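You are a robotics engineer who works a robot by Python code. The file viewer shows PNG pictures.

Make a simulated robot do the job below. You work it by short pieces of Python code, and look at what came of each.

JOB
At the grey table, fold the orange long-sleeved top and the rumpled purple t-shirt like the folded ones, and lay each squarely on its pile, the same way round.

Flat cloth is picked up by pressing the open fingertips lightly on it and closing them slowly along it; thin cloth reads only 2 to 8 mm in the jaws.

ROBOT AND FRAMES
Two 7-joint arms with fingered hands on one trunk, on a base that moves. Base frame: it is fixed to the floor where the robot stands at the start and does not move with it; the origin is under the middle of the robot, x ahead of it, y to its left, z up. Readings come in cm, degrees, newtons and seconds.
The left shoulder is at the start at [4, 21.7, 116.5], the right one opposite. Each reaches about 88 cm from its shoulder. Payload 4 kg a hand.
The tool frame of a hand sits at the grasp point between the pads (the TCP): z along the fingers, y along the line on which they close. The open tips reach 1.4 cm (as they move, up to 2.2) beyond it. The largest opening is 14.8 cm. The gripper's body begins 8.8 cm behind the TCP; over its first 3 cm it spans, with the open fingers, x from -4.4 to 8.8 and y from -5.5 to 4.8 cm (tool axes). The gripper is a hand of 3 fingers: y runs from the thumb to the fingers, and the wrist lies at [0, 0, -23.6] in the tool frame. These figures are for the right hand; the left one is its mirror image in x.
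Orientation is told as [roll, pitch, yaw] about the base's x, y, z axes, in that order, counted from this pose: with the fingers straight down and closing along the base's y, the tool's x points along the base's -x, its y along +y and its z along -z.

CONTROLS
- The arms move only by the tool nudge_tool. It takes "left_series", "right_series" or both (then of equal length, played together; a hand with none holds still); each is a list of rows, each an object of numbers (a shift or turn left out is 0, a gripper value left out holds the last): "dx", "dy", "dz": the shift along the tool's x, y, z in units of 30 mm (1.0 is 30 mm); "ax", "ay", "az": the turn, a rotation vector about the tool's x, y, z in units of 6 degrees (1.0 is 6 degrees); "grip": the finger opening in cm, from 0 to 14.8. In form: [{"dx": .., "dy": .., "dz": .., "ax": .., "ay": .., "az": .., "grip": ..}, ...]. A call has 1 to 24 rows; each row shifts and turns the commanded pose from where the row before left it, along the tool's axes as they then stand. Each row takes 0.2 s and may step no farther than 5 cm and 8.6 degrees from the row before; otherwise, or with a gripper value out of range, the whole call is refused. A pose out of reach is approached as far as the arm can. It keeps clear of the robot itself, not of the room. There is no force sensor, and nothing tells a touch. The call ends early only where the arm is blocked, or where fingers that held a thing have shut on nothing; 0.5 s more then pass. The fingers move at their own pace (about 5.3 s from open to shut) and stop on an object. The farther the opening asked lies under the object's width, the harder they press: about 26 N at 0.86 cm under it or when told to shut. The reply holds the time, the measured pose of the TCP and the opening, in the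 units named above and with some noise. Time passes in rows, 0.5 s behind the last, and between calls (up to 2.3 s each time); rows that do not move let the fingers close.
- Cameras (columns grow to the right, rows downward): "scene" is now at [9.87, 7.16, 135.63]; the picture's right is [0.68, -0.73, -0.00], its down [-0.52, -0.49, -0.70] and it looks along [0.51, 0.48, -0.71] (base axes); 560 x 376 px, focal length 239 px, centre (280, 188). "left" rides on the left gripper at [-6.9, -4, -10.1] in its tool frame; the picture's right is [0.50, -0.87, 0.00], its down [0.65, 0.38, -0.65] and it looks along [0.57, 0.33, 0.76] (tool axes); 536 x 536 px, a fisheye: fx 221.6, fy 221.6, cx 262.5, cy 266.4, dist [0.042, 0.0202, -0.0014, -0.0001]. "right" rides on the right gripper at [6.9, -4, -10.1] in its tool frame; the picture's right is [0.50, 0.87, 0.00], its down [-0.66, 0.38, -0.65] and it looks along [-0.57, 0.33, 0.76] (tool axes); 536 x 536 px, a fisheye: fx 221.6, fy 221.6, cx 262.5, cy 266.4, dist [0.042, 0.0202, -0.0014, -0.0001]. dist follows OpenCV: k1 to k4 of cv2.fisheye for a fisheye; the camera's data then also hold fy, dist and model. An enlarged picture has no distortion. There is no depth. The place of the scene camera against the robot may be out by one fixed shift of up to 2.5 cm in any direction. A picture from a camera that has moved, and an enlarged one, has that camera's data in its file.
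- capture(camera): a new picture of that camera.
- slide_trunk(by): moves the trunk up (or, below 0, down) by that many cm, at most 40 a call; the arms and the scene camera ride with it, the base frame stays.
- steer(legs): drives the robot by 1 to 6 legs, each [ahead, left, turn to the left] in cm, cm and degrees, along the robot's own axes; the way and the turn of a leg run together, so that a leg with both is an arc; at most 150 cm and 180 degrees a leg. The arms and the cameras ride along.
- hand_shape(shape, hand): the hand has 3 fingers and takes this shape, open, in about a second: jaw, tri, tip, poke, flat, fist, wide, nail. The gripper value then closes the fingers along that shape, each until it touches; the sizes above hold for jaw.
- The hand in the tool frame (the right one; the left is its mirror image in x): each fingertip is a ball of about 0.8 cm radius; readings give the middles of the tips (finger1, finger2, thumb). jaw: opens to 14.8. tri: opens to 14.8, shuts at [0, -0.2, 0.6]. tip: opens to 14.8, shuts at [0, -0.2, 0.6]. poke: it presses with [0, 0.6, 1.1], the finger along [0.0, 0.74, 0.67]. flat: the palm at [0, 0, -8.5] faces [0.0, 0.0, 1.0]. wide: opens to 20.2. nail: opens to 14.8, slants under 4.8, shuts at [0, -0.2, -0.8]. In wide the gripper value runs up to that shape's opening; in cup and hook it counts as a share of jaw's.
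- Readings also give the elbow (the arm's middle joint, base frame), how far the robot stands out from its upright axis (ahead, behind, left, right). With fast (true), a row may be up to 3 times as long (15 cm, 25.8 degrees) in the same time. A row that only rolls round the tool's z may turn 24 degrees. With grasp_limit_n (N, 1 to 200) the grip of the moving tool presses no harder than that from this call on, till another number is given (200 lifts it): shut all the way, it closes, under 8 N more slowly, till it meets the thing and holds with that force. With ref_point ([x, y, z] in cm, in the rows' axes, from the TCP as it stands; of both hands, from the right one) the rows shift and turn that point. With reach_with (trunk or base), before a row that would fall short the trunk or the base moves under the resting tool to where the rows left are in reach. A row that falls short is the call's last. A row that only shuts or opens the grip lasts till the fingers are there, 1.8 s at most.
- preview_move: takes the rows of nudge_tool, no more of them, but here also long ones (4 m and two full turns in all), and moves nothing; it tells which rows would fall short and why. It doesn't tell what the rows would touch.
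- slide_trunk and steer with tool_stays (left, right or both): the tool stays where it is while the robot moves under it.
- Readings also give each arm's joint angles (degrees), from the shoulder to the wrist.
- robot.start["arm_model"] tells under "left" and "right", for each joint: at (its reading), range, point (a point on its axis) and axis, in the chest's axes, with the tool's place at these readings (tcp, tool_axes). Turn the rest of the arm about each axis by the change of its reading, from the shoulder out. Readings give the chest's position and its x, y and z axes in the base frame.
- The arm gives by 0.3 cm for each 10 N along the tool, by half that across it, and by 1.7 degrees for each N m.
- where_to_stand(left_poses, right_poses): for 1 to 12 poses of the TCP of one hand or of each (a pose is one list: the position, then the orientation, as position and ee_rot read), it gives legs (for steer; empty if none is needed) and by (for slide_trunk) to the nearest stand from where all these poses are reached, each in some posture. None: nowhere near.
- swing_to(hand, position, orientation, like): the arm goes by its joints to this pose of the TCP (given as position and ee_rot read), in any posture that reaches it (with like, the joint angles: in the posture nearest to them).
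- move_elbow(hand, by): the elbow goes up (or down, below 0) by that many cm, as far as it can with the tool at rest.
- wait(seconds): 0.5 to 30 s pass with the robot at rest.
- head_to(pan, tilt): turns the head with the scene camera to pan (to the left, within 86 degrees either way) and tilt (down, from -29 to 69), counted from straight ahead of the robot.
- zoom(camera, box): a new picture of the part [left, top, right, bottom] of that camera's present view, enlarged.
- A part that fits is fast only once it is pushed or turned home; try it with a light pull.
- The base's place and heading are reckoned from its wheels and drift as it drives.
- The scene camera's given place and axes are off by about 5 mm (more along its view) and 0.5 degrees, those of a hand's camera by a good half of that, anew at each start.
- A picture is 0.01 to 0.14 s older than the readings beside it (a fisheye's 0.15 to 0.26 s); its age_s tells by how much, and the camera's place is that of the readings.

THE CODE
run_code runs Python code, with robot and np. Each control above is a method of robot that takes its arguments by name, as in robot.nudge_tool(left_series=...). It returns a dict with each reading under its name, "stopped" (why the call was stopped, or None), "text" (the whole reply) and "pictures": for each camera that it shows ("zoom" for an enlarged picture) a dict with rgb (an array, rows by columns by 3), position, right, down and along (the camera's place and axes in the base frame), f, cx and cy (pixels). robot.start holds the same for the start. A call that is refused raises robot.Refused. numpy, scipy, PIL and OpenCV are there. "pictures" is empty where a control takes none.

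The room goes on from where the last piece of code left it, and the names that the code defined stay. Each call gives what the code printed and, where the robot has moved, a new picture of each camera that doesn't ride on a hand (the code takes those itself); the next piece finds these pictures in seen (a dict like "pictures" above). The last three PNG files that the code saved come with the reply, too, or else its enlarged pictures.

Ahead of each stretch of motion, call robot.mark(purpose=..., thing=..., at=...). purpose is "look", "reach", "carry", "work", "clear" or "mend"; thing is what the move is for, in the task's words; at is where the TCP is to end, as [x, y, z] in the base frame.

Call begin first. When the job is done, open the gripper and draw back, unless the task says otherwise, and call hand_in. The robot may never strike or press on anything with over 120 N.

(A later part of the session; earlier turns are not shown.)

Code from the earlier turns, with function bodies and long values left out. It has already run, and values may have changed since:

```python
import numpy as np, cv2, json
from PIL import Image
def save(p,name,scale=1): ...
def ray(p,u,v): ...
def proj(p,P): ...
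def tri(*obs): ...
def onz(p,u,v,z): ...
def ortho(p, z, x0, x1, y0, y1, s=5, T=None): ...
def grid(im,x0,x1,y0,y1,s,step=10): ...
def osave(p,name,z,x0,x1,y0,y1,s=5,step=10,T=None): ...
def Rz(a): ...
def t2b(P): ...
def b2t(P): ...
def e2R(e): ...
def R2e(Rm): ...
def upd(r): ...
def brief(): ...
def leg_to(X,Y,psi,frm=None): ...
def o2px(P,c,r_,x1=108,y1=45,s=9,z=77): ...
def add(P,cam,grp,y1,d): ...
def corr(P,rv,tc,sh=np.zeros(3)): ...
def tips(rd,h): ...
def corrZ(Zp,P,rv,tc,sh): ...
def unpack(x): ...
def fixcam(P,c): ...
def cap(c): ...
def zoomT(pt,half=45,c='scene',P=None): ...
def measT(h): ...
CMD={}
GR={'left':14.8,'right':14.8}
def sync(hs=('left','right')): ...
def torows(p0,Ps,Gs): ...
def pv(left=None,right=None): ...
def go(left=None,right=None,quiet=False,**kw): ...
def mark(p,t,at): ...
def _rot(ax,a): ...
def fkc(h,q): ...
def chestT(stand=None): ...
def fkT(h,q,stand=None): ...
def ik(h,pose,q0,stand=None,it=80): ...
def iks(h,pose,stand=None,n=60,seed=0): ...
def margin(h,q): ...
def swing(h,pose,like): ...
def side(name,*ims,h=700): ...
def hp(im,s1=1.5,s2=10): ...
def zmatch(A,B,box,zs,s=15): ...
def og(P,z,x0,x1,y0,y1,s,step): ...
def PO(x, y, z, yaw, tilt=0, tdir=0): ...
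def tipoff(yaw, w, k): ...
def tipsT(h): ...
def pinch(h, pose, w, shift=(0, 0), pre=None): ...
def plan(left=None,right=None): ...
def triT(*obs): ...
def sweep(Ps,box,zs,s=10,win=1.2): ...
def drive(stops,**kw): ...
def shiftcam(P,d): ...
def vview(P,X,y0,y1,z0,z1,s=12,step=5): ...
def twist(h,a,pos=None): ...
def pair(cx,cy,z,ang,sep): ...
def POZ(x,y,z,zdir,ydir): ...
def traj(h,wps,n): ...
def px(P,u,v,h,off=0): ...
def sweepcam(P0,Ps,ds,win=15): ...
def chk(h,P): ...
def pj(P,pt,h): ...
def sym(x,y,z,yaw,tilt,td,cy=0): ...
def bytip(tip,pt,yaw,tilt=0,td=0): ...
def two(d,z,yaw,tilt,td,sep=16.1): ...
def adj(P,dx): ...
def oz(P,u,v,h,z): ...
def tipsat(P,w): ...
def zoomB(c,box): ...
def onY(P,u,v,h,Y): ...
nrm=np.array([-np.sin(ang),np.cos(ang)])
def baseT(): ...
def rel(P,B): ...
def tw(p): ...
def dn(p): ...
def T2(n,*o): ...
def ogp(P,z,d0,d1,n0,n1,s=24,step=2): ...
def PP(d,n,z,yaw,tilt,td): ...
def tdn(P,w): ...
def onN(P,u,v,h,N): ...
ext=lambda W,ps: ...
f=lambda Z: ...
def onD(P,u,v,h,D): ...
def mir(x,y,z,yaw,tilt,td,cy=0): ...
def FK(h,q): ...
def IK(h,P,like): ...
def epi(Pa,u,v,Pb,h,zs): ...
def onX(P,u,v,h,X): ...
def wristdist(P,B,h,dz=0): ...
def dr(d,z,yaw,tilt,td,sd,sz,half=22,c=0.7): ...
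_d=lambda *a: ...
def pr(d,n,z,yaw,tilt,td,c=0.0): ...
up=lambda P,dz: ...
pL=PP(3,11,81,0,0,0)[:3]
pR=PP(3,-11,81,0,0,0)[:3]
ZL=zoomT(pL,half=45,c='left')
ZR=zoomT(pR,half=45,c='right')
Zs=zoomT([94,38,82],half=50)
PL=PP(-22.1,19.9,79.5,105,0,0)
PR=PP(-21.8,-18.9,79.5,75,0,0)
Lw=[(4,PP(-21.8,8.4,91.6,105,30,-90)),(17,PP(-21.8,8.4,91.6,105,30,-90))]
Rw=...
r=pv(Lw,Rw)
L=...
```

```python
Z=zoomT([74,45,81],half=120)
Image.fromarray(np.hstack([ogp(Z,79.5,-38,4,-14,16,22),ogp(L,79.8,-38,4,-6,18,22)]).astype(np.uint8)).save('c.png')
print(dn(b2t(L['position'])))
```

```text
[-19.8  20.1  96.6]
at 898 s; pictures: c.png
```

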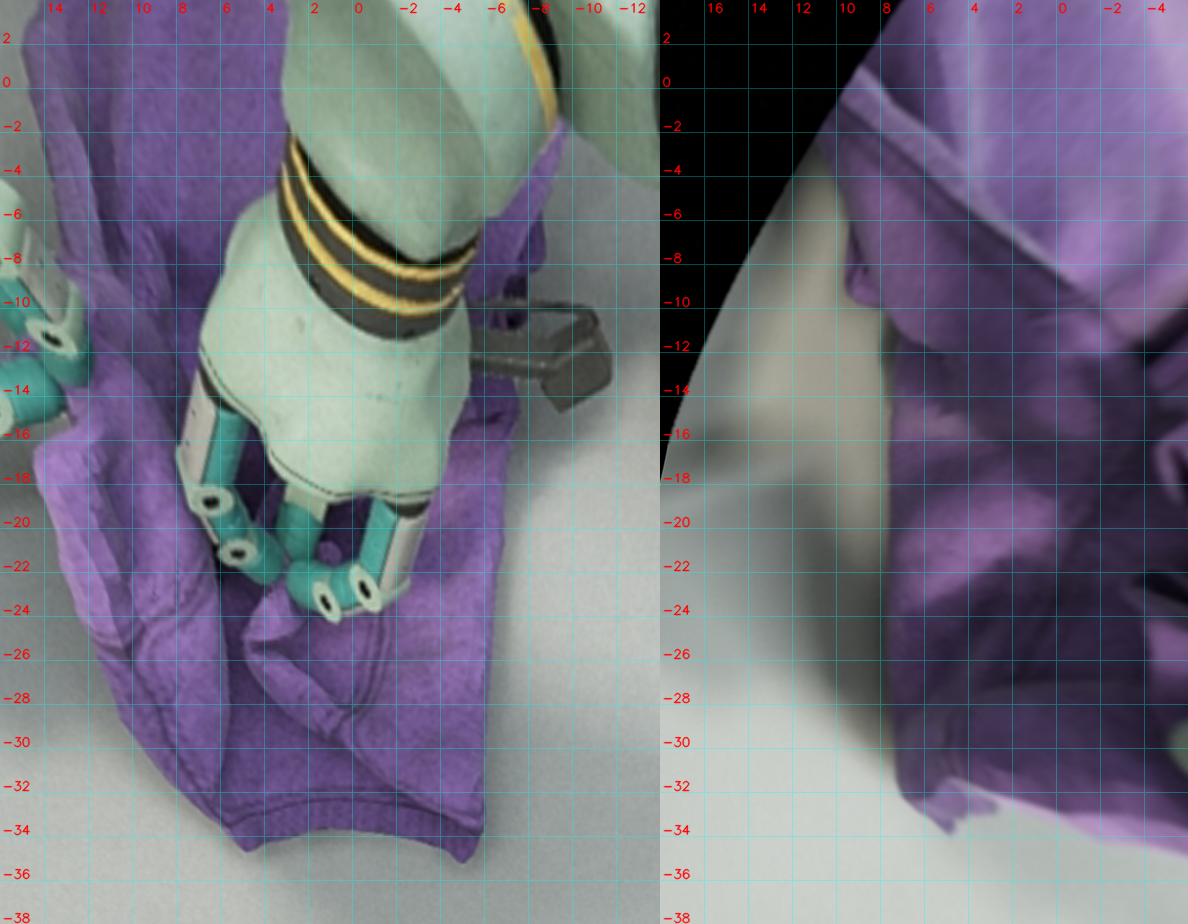

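```python
Lw=[(8,PP(-22.3,9.6,89.3,105,28,-90)),(15,PP(-22.3,9.6,89.3,105,28,-90))]
Rw=[(4,PP(-22.6,-1.0,85.2,75,24,90)),(8,PP(-23,-5.2,85.6,75,22,90)),(12,PP(-23.2,-3.2,84,75,22,90)),(15,PP(-23.2,-1.6,82.0,75,22,90))]
r=pv(Lw,Rw)
if 'every row' in r['text']:
    go(Lw,Rw)
    L=cap('left'); R=cap('right'); Z=zoomT([75,44.5,81],half=120)
    side('a.png',f(Z),h=900); side('b.png',f(L),f(R),h=800)
    Image.fromarray(np.hstack([ogp(Z,79.5,-38,4,-14,16,22),ogp(L,79.8,-38,4,-6,18,22),ogp(R,79.8,-38,4,-16,6,22)]).astype(np.uint8)).save('c.png')
```

```text
left max step 0.5 max turn 0.4
right max step 1.4 max turn 0.7
every row is in reach
left fingertips at the last pose, as now bent (base frame): [[42.6, 80.6, 88.4], [43.2, 79.3, 89.1], [44.2, 80.4, 88.6]]
right fingertips at the last pose, as now bent (base frame): [[42.8, 68.7, 81.1], [43.1, 70.3, 81.7], [44.3, 69.3, 81.4]]
left T [72.89 55.12 89.25] [ 7.9 27.  88.2] w 0.17 q [69.7, 47.0, -62.4, 88.6, -113.7, 104.7, 14.8] elb [ 56.  85. 106.]
right T [68.51 44.85 82.03] [  6.  -21.2  55.1] w 0.0 q [79.7, 9.0, -91.9, 84.6, -117.7, 75.1, 75.0] elb [ 50.  13. 107.]
t 901.7 base T [16.6 45.6] -12.8 chest z 113.41 stopped None
left err [ 0.03 -0.05 -0.05  0.06  0.03 -0.18] tips [[-0.85, 0.59, 0.62], [0.89, 0.58, 0.57], [-0.01, -0.81, 0.58]]
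right err [ 0.05  0.02  0.03  0.03  0.01 -0.28] tips [[0.92, 0.69, 0.72], [-0.86, 0.72, 0.71], [0.01, -0.63, 0.63]]
at 902 s; pictures: scene, a.png, b.png, c.png
```

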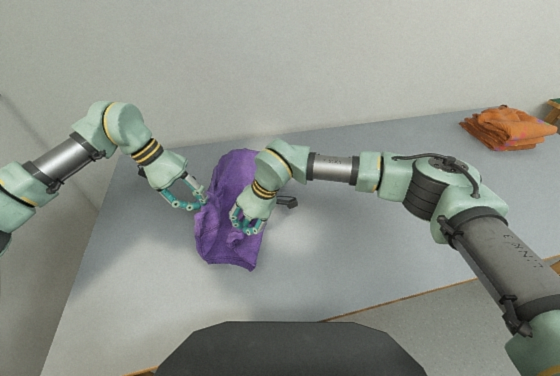

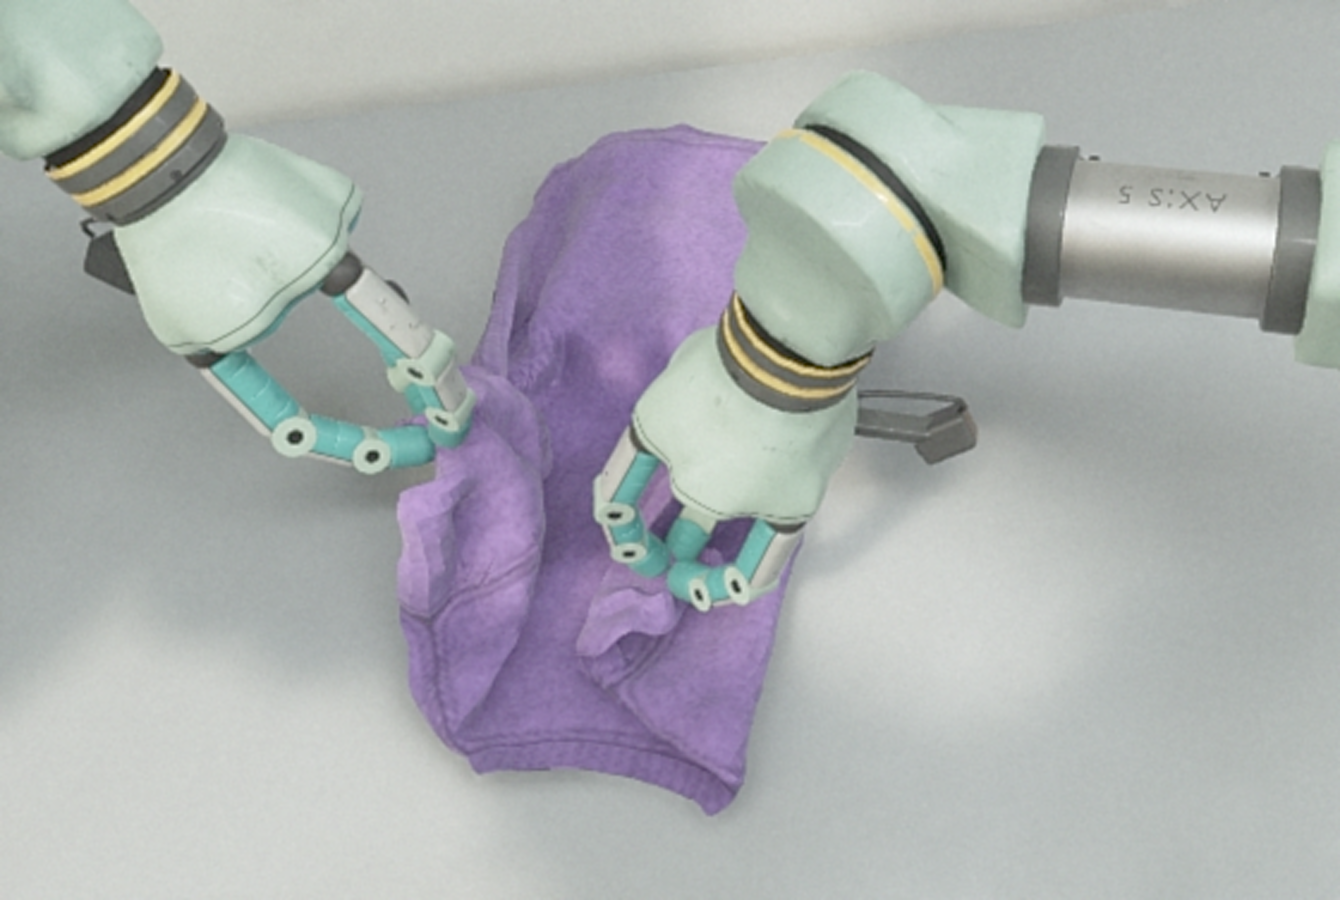

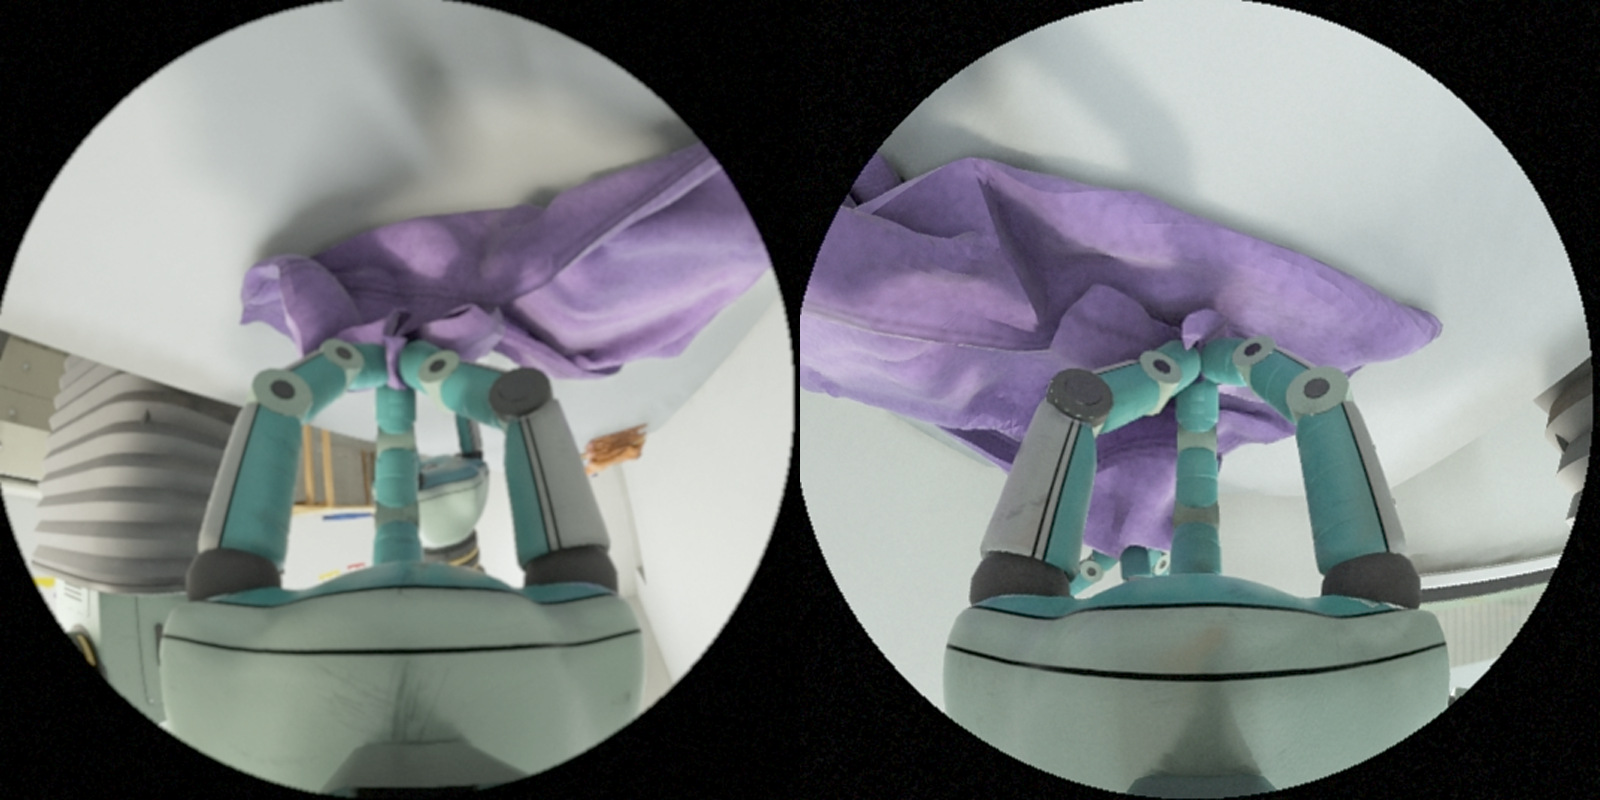

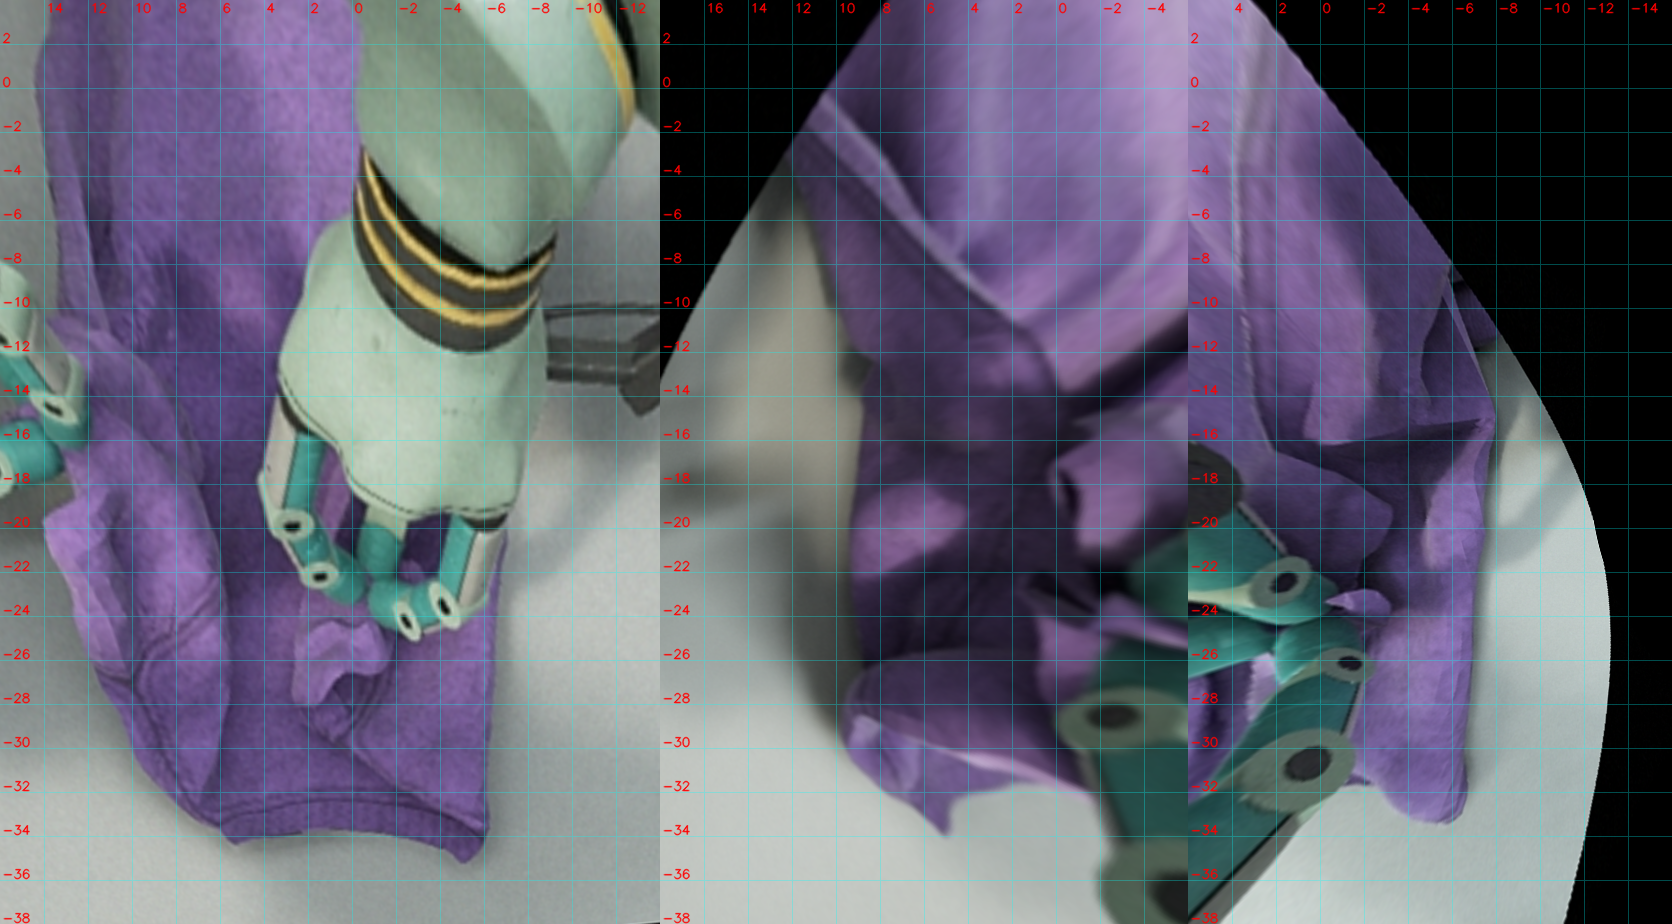

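```python
l0=list(CMD['left'])
Rw=[(4,PP(-23,-4.5,86.5,75,22,90)),(9,PP(-22.8,-10.6,89.0,75,22,90)),(12,PP(-22.8,-11.2,88.2,75,22,90))]
r=pv(None,Rw)
if 'every row' in r['text']:
    go(None,Rw)
    L=cap('left'); R=cap('right'); Z=zoomT([75,44.5,81],half=120)
    Image.fromarray(np.hstack([ogp(Z,79.5,-38,4,-14,16,22),ogp(L,79.8,-38,4,-6,18,22),ogp(R,79.8,-38,4,-16,6,22)]).astype(np.uint8)).save('c.png')
```

```text
right max step 1.8 max turn 0.0
every row is in reach
right fingertips at the last pose, as now bent (base frame): [[44.2, 59.2, 87.2], [44.5, 60.8, 87.9], [45.6, 59.8, 87.5]]
left T [72.89 55.12 89.24] [ 7.9 27.  88.3] w 0.17 q [69.6, 47.1, -62.4, 88.5, -113.6, 104.6, 14.7] elb [ 56.  85. 106.]
right T [65.74 35.66 88.21] [  6.  -21.2  55.1] w 0.0 q [86.1, 24.0, -90.3, 98.6, -112.5, 79.0, 72.1] elb [ 47.   4. 111.]
t 904.5 base T [16.6 45.6] -12.8 chest z 113.51 stopped None
right err [-0.05  0.06  0.01  0.03  0.01 -0.28] tips [[0.92, 0.69, 0.72], [-0.86, 0.72, 0.71], [0.01, -0.63, 0.63]]
at 904 s; pictures: scene, c.png
```

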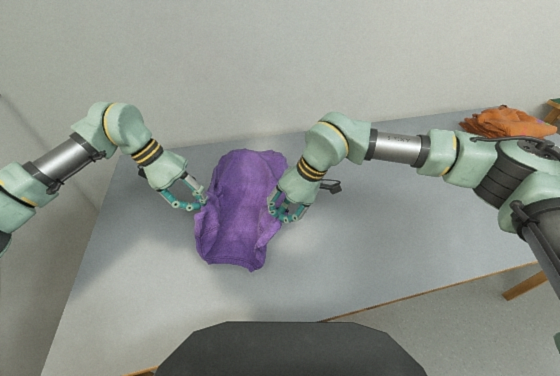

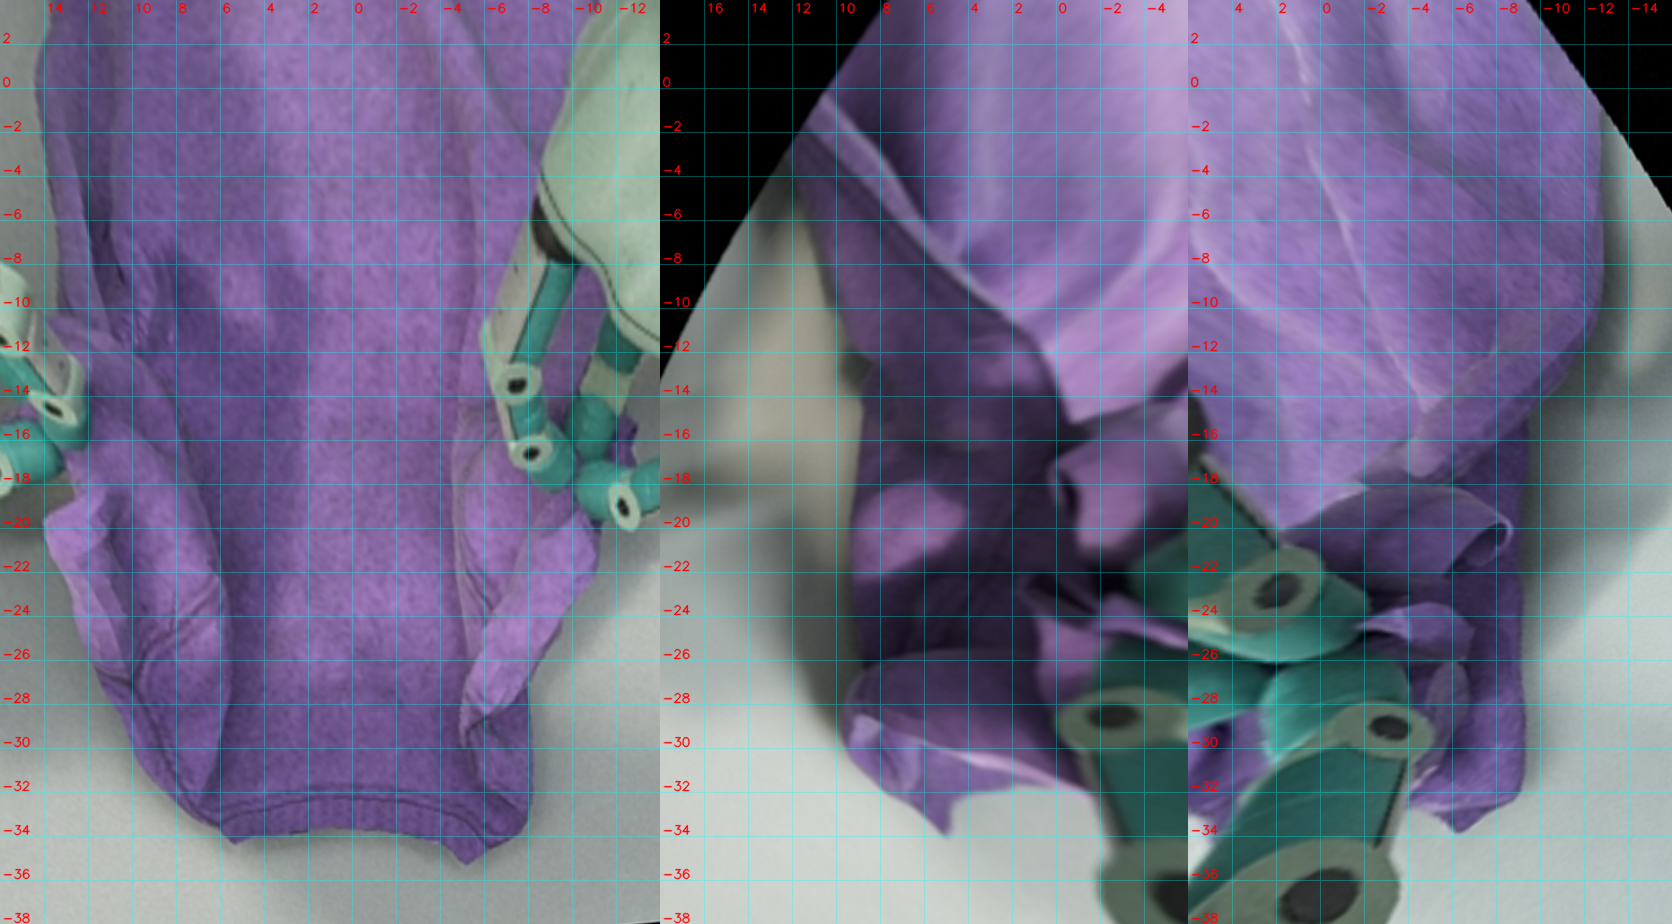

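```python
Rw=[(4,PP(-23,-7.3,89.7,75,25,90)),(8,PP(-23.2,-2.8,88.5,75,27,90)),(12,PP(-23.2,0.5,85.6,75,28,90)),(16,PP(-23.0,1.5,82.3,75,26,90))]
r=pv(None,Rw)
if 'every row' in r['text']:
    go(None,Rw)
    L=cap('left'); R=cap('right'); Z=zoomT([75,44.5,81],half=120)
    side('b.png',f(L),f(R),h=800)
    Image.fromarray(np.hstack([ogp(Z,79.5,-38,4,-14,16,22),ogp(L,82.5,-30,12,-14,14,22),ogp(R,79.8,-38,4,-16,6,22)]).astype(np.uint8)).save('c.png')
```

```text
right max step 1.4 max turn 1.0
every row is in reach
right fingertips at the last pose, as now bent (base frame): [[42.7, 71.9, 81.3], [43.0, 73.4, 82.1], [44.1, 72.5, 81.7]]
left T [72.89 55.13 89.24] [ 7.9 27.  88.3] w 0.17 q [69.6, 47.0, -62.4, 88.6, -113.7, 104.6, 14.8] elb [ 56.  85. 106.]
right T [69.64 47.81 82.26] [  7.3 -25.3  54.8] w 0.0 q [78.1, 6.4, -90.4, 81.3, -116.8, 71.2, 74.8] elb [ 50.  15. 106.]
t 908.1 base T [16.6 45.6] -12.8 chest z 113.51 stopped None
right err [ 0.01  0.1  -0.04  0.11 -0.25 -0.1 ] tips [[0.92, 0.69, 0.72], [-0.86, 0.72, 0.71], [0.01, -0.63, 0.63]]
at 908 s; pictures: scene, b.png, c.png
```

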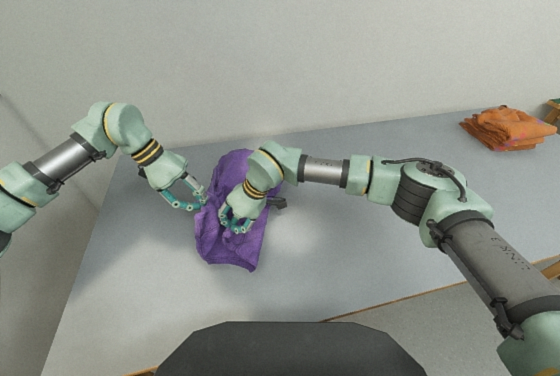

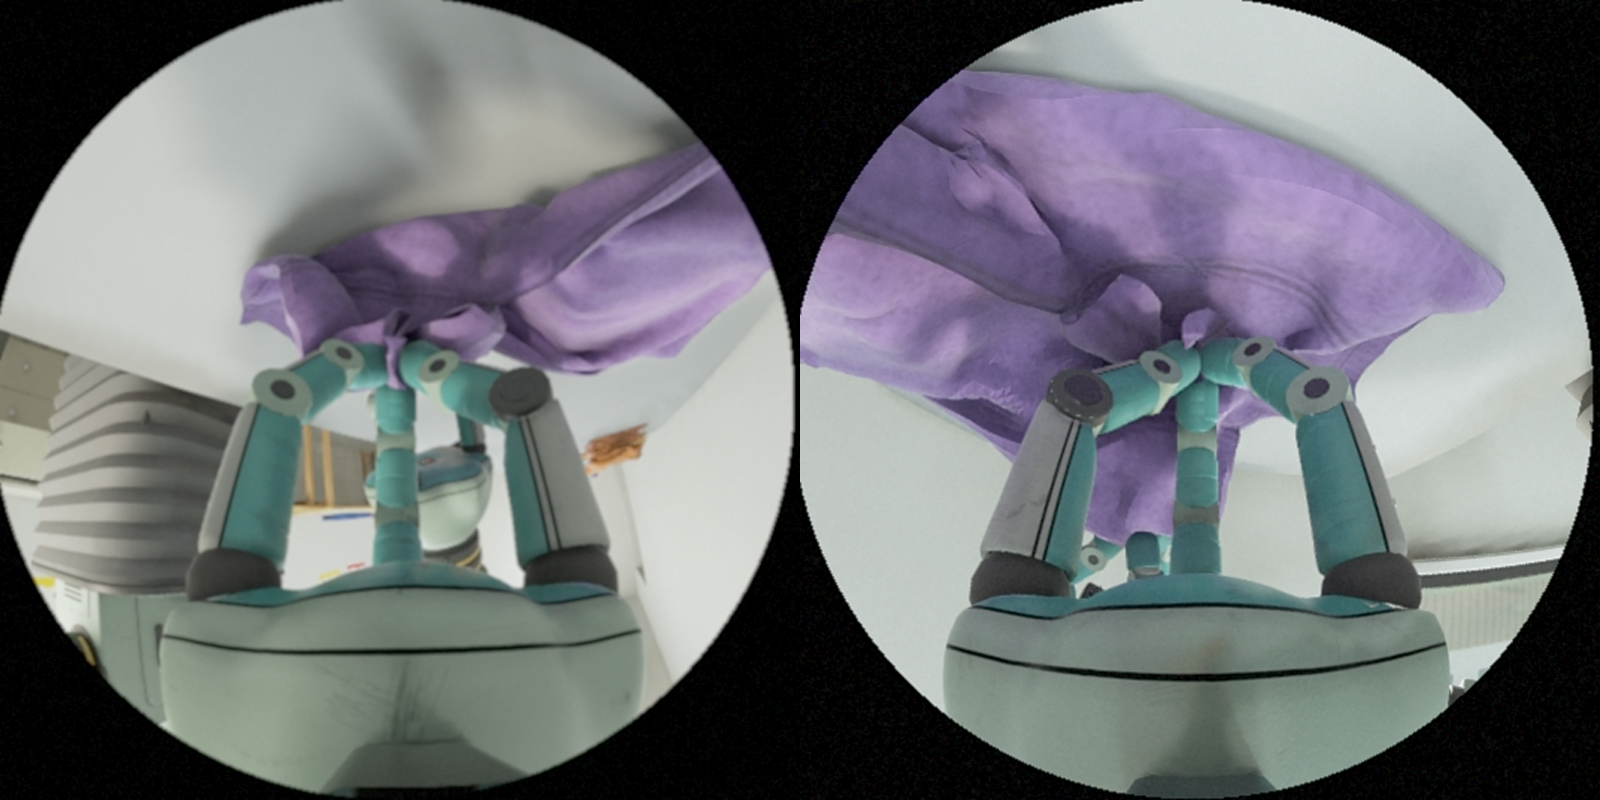

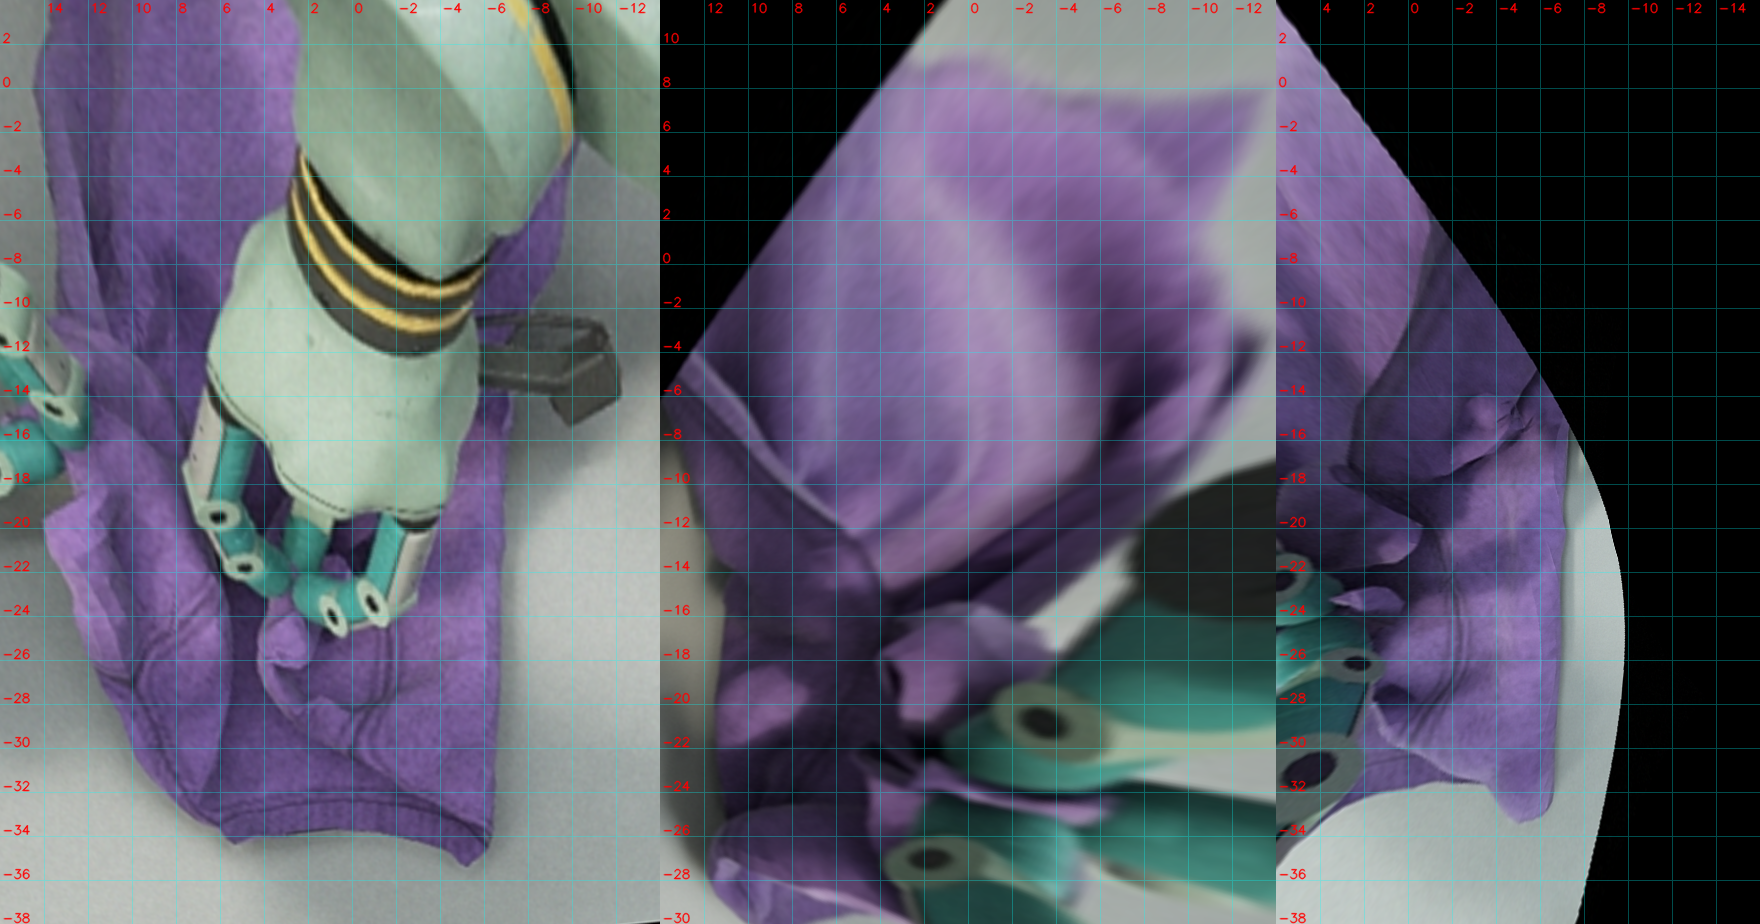

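```python
r0=PP(-23.0,1.5,82.2,75,26,90)
Rw=[(1,r0,2.8),(6,PP(-23.0,1.5,82.5,75,26,90),2.8),(10,PP(-23,-0.8,88,75,26,90),2.8),(16,PP(-18,-15,92.5,78,24,70),3.2),(22,PP(-9,-20,91.5,82,30,35),3.6),(30,PP(-9,-20,91.5,82,30,35),3.6)]
l0=list(CMD['left'])
Lw=[(13,l0),(17,PP(-23,6.5,89.9,105,27,-90)),(21,PP(-23.2,3.0,88.7,105,27,-90)),(26,PP(-23.3,1.0,85.8,105,27,-90)),(30,PP(-23.3,0.7,83.3,105,26,-90))]
r=pv(Lw,Rw)
if 'every row' in r['text']:
    go(Lw,Rw)
    L=cap('left'); R=cap('right'); Z=zoomT([77,43.5,81],half=115)
    side('a.png',f(Z),h=900); side('b.png',f(L),f(R),h=800)
    Image.fromarray(np.hstack([ogp(L,79.8,-38,4,-6,18,22),ogp(Z,79.5,-38,4,-14,16,22),ogp(R,82.5,-30,12,-16,12,22)]).astype(np.uint8)).save('c.png')
```

```text
left max step 1.1 max turn 0.3
right max step 3.2 max turn 4.1
every row is in reach
left fingertips at the last pose, as now bent (base frame): [[42.6, 71.7, 82.4], [43.1, 70.4, 83.1], [44.2, 71.5, 82.6]]
right fingertips at the last pose, as now bent (base frame): [[59.4, 51.8, 90.3], [59.3, 53.4, 90.9], [60.5, 52.5, 91.2]]
left T [69.12 47.07 83.21] [ 7.4 25.2 88. ] w 0.17 q [63.3, 39.0, -64.3, 95.0, -120.8, 97.0, 29.5] elb [ 57.  80. 101.]
right T [76.04 22.88 91.43] [-22.7 -20.2  67.7] w 3.5 q [90.8, 31.4, -93.8, 93.6, -127.4, 72.4, 60.5] elb [ 44.   0. 114.]
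t 916.6 base T [16.6 45.6] -12.8 chest z 113.51 stopped None
left err [ 0.04  0.03 -0.09  0.21  0.15 -0.1 ] tips [[-0.85, 0.59, 0.62], [0.89, 0.58, 0.57], [-0.01, -0.81, 0.58]]
right err [-0.04  0.   -0.07  0.19 -0.26  0.12] tips [[2.22, 1.18, 0.61], [-2.33, 1.32, 0.63], [-0.03, -2.54, 0.57]]
at 917 s; pictures: scene, a.png, b.png, c.png
```

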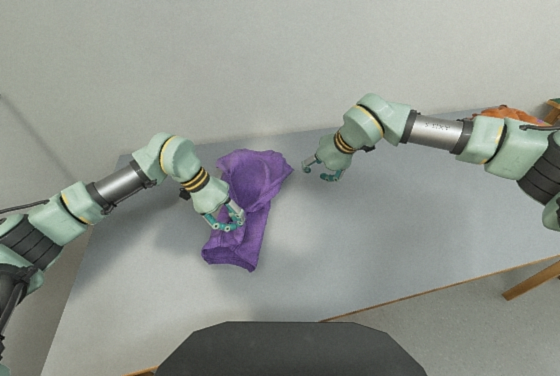

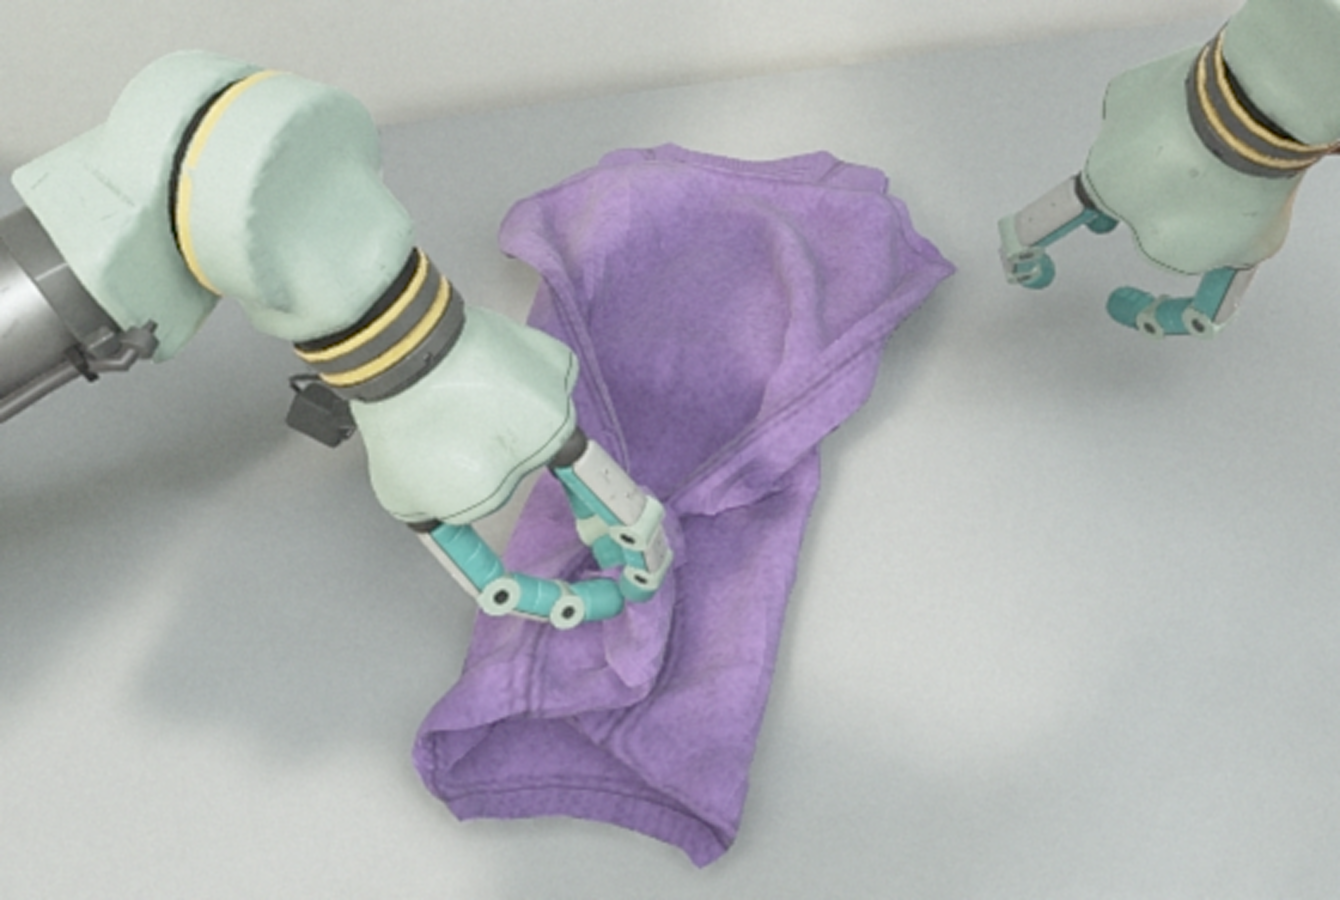

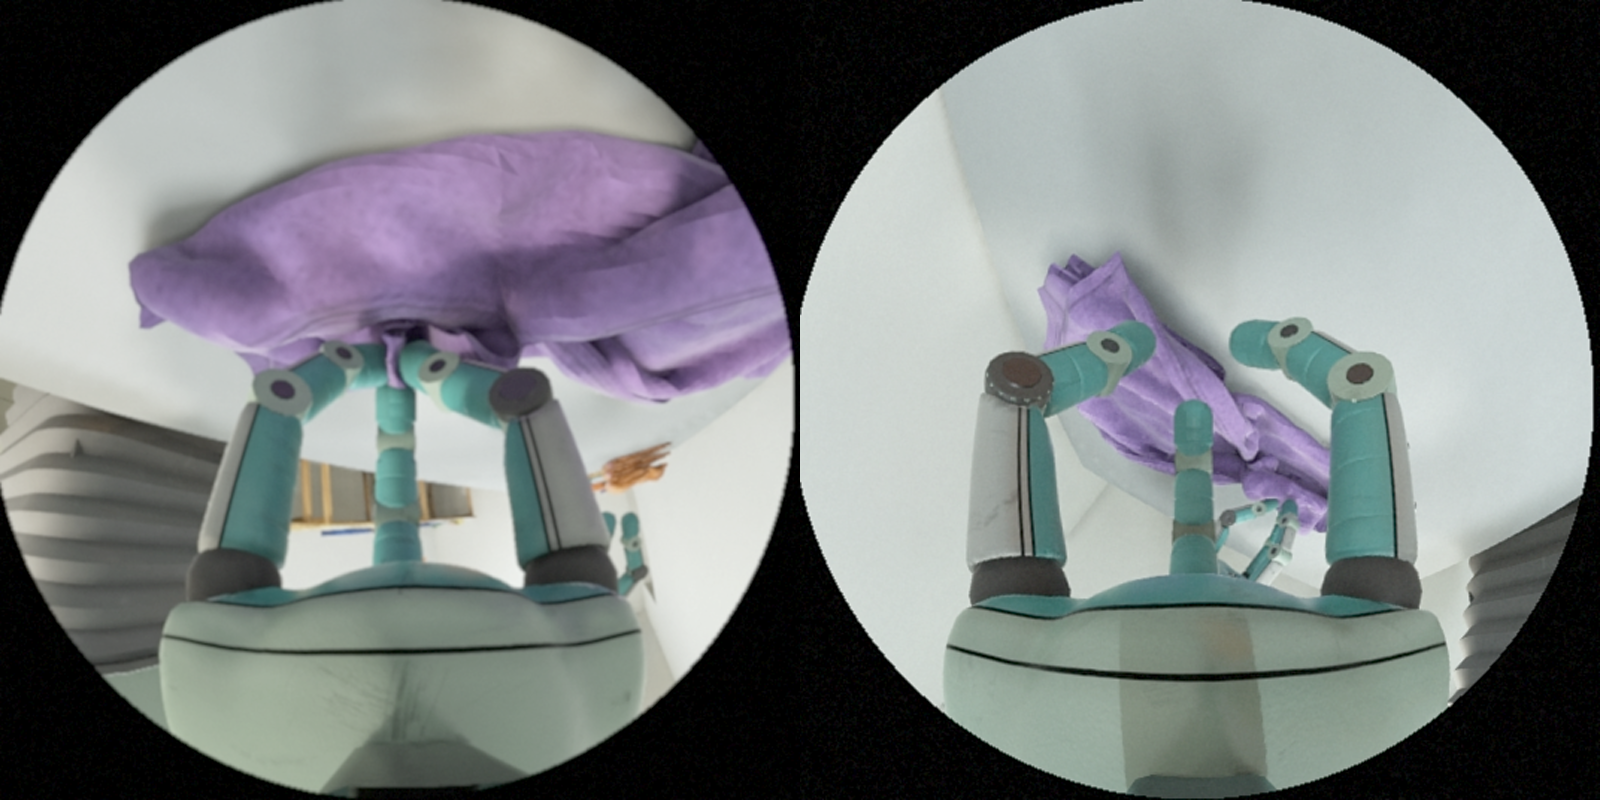

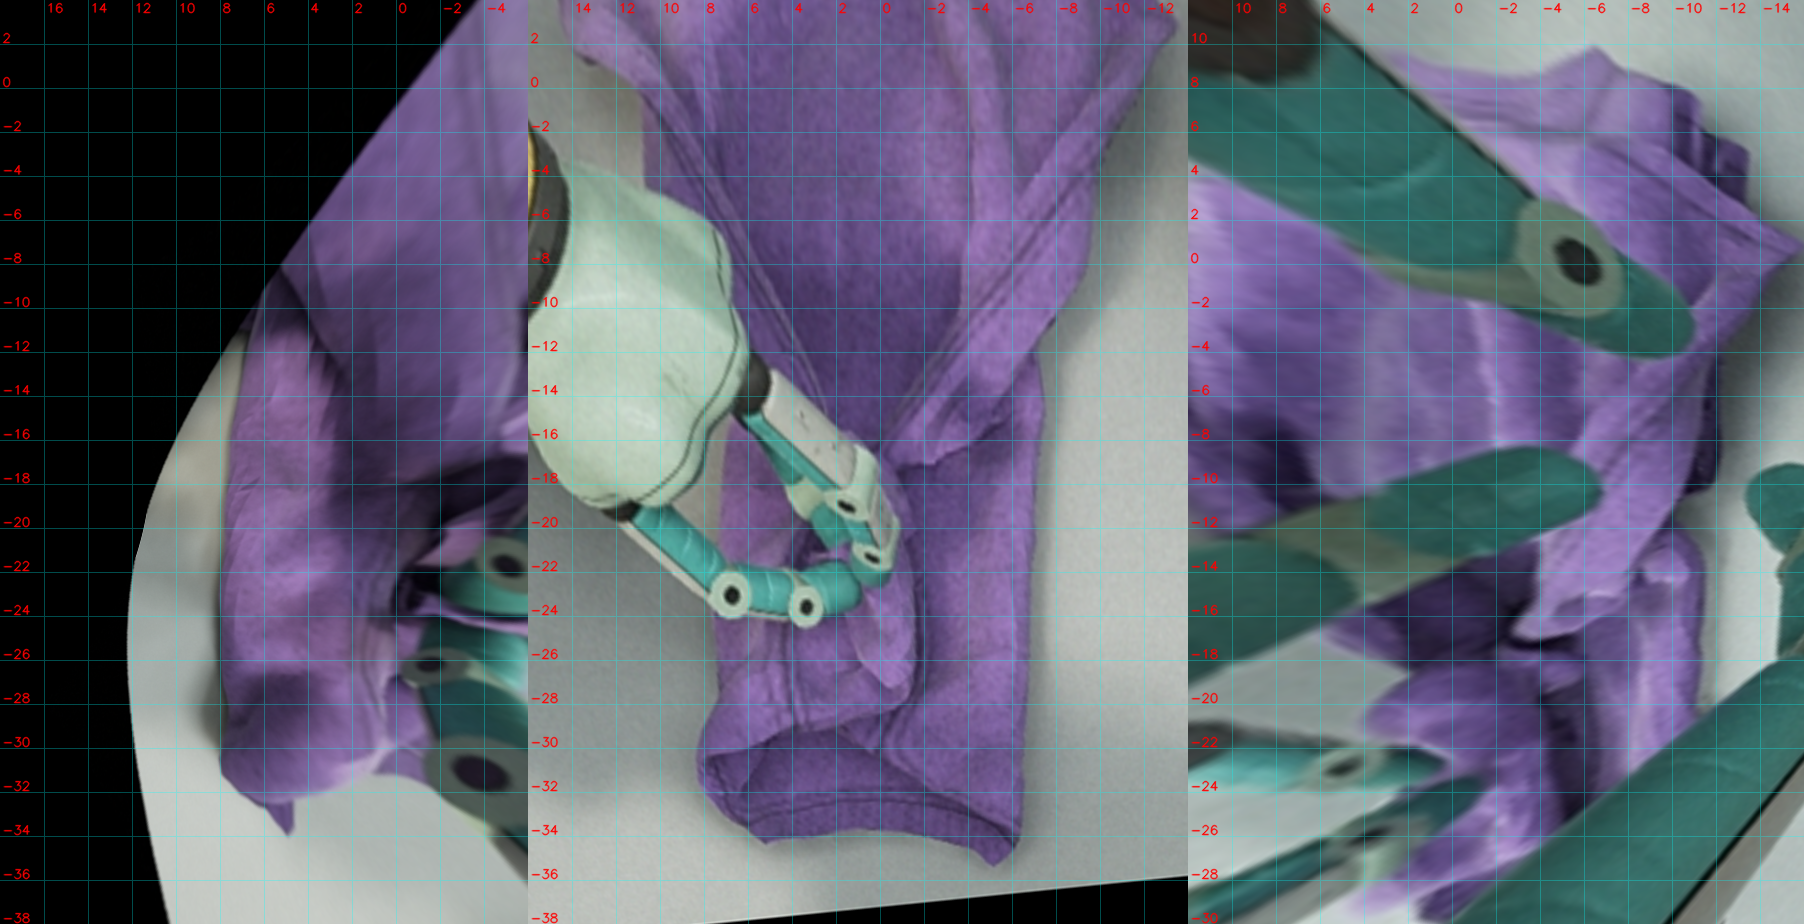

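```python
l0=PP(-23.3,0.7,83.1,105,26,-90)
Lw=[(1,l0,2.8),(6,PP(-23.3,0.7,83.4,105,26,-90),2.8),(10,PP(-23.3,3.0,89,105,26,-90),2.8),(16,PP(-18,15,93,102,24,-70),3.2),(22,PP(-8,20,91.5,98,30,-35),3.6)]
r=pv(Lw,None)
if 'every row' in r['text']:
    mark('reach','purple t-shirt hem corners',Lw[-1][1]); go(Lw,None)
    L=cap('left'); R=cap('right'); Z=zoomT([78,43,81],half=110)
    ZL=zoomT(PP(1,11,82,0,0,0)[:3],half=85,c='left'); ZR=zoomT(PP(1,-11,82,0,0,0)[:3],half=85,c='right'); Zs=zoomT([90,39.5,82],half=55)
    side('a.png',f(Z),h=900); side('b.png',f(ZL),f(ZR),h=800); side('c.png',f(Zs),h=900)
```

```text
left max step 2.8 max turn 4.1
every row is in reach
left fingertips at the last pose, as now bent (base frame): [[56.1, 92.7, 90.4], [56.4, 91.2, 91.0], [57.5, 92.4, 91.2]]
left T [89.72 60.59 91.42] [-22.9  19.9  75.3] w 3.46 q [74.7, 43.6, -62.0, 67.8, -121.9, 87.0, -3.9] elb [ 57.  82. 108.]
right T [76.06 22.91 91.44] [-22.7 -20.2  67.7] w 3.5 q [91.3, 31.4, -94.8, 93.6, -126.9, 71.5, 61.1] elb [ 44.   0. 114.]
t 922.0 base T [16.6 45.6] -12.8 chest z 113.61 stopped None
left err [ 0.    0.1  -0.08 -0.01 -0.04 -0.12] tips [[-2.31, 1.3, 0.63], [2.27, 1.26, 0.53], [-0.05, -2.68, 0.58]]
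at 922 s; pictures: scene, a.png, b.png, c.png
```

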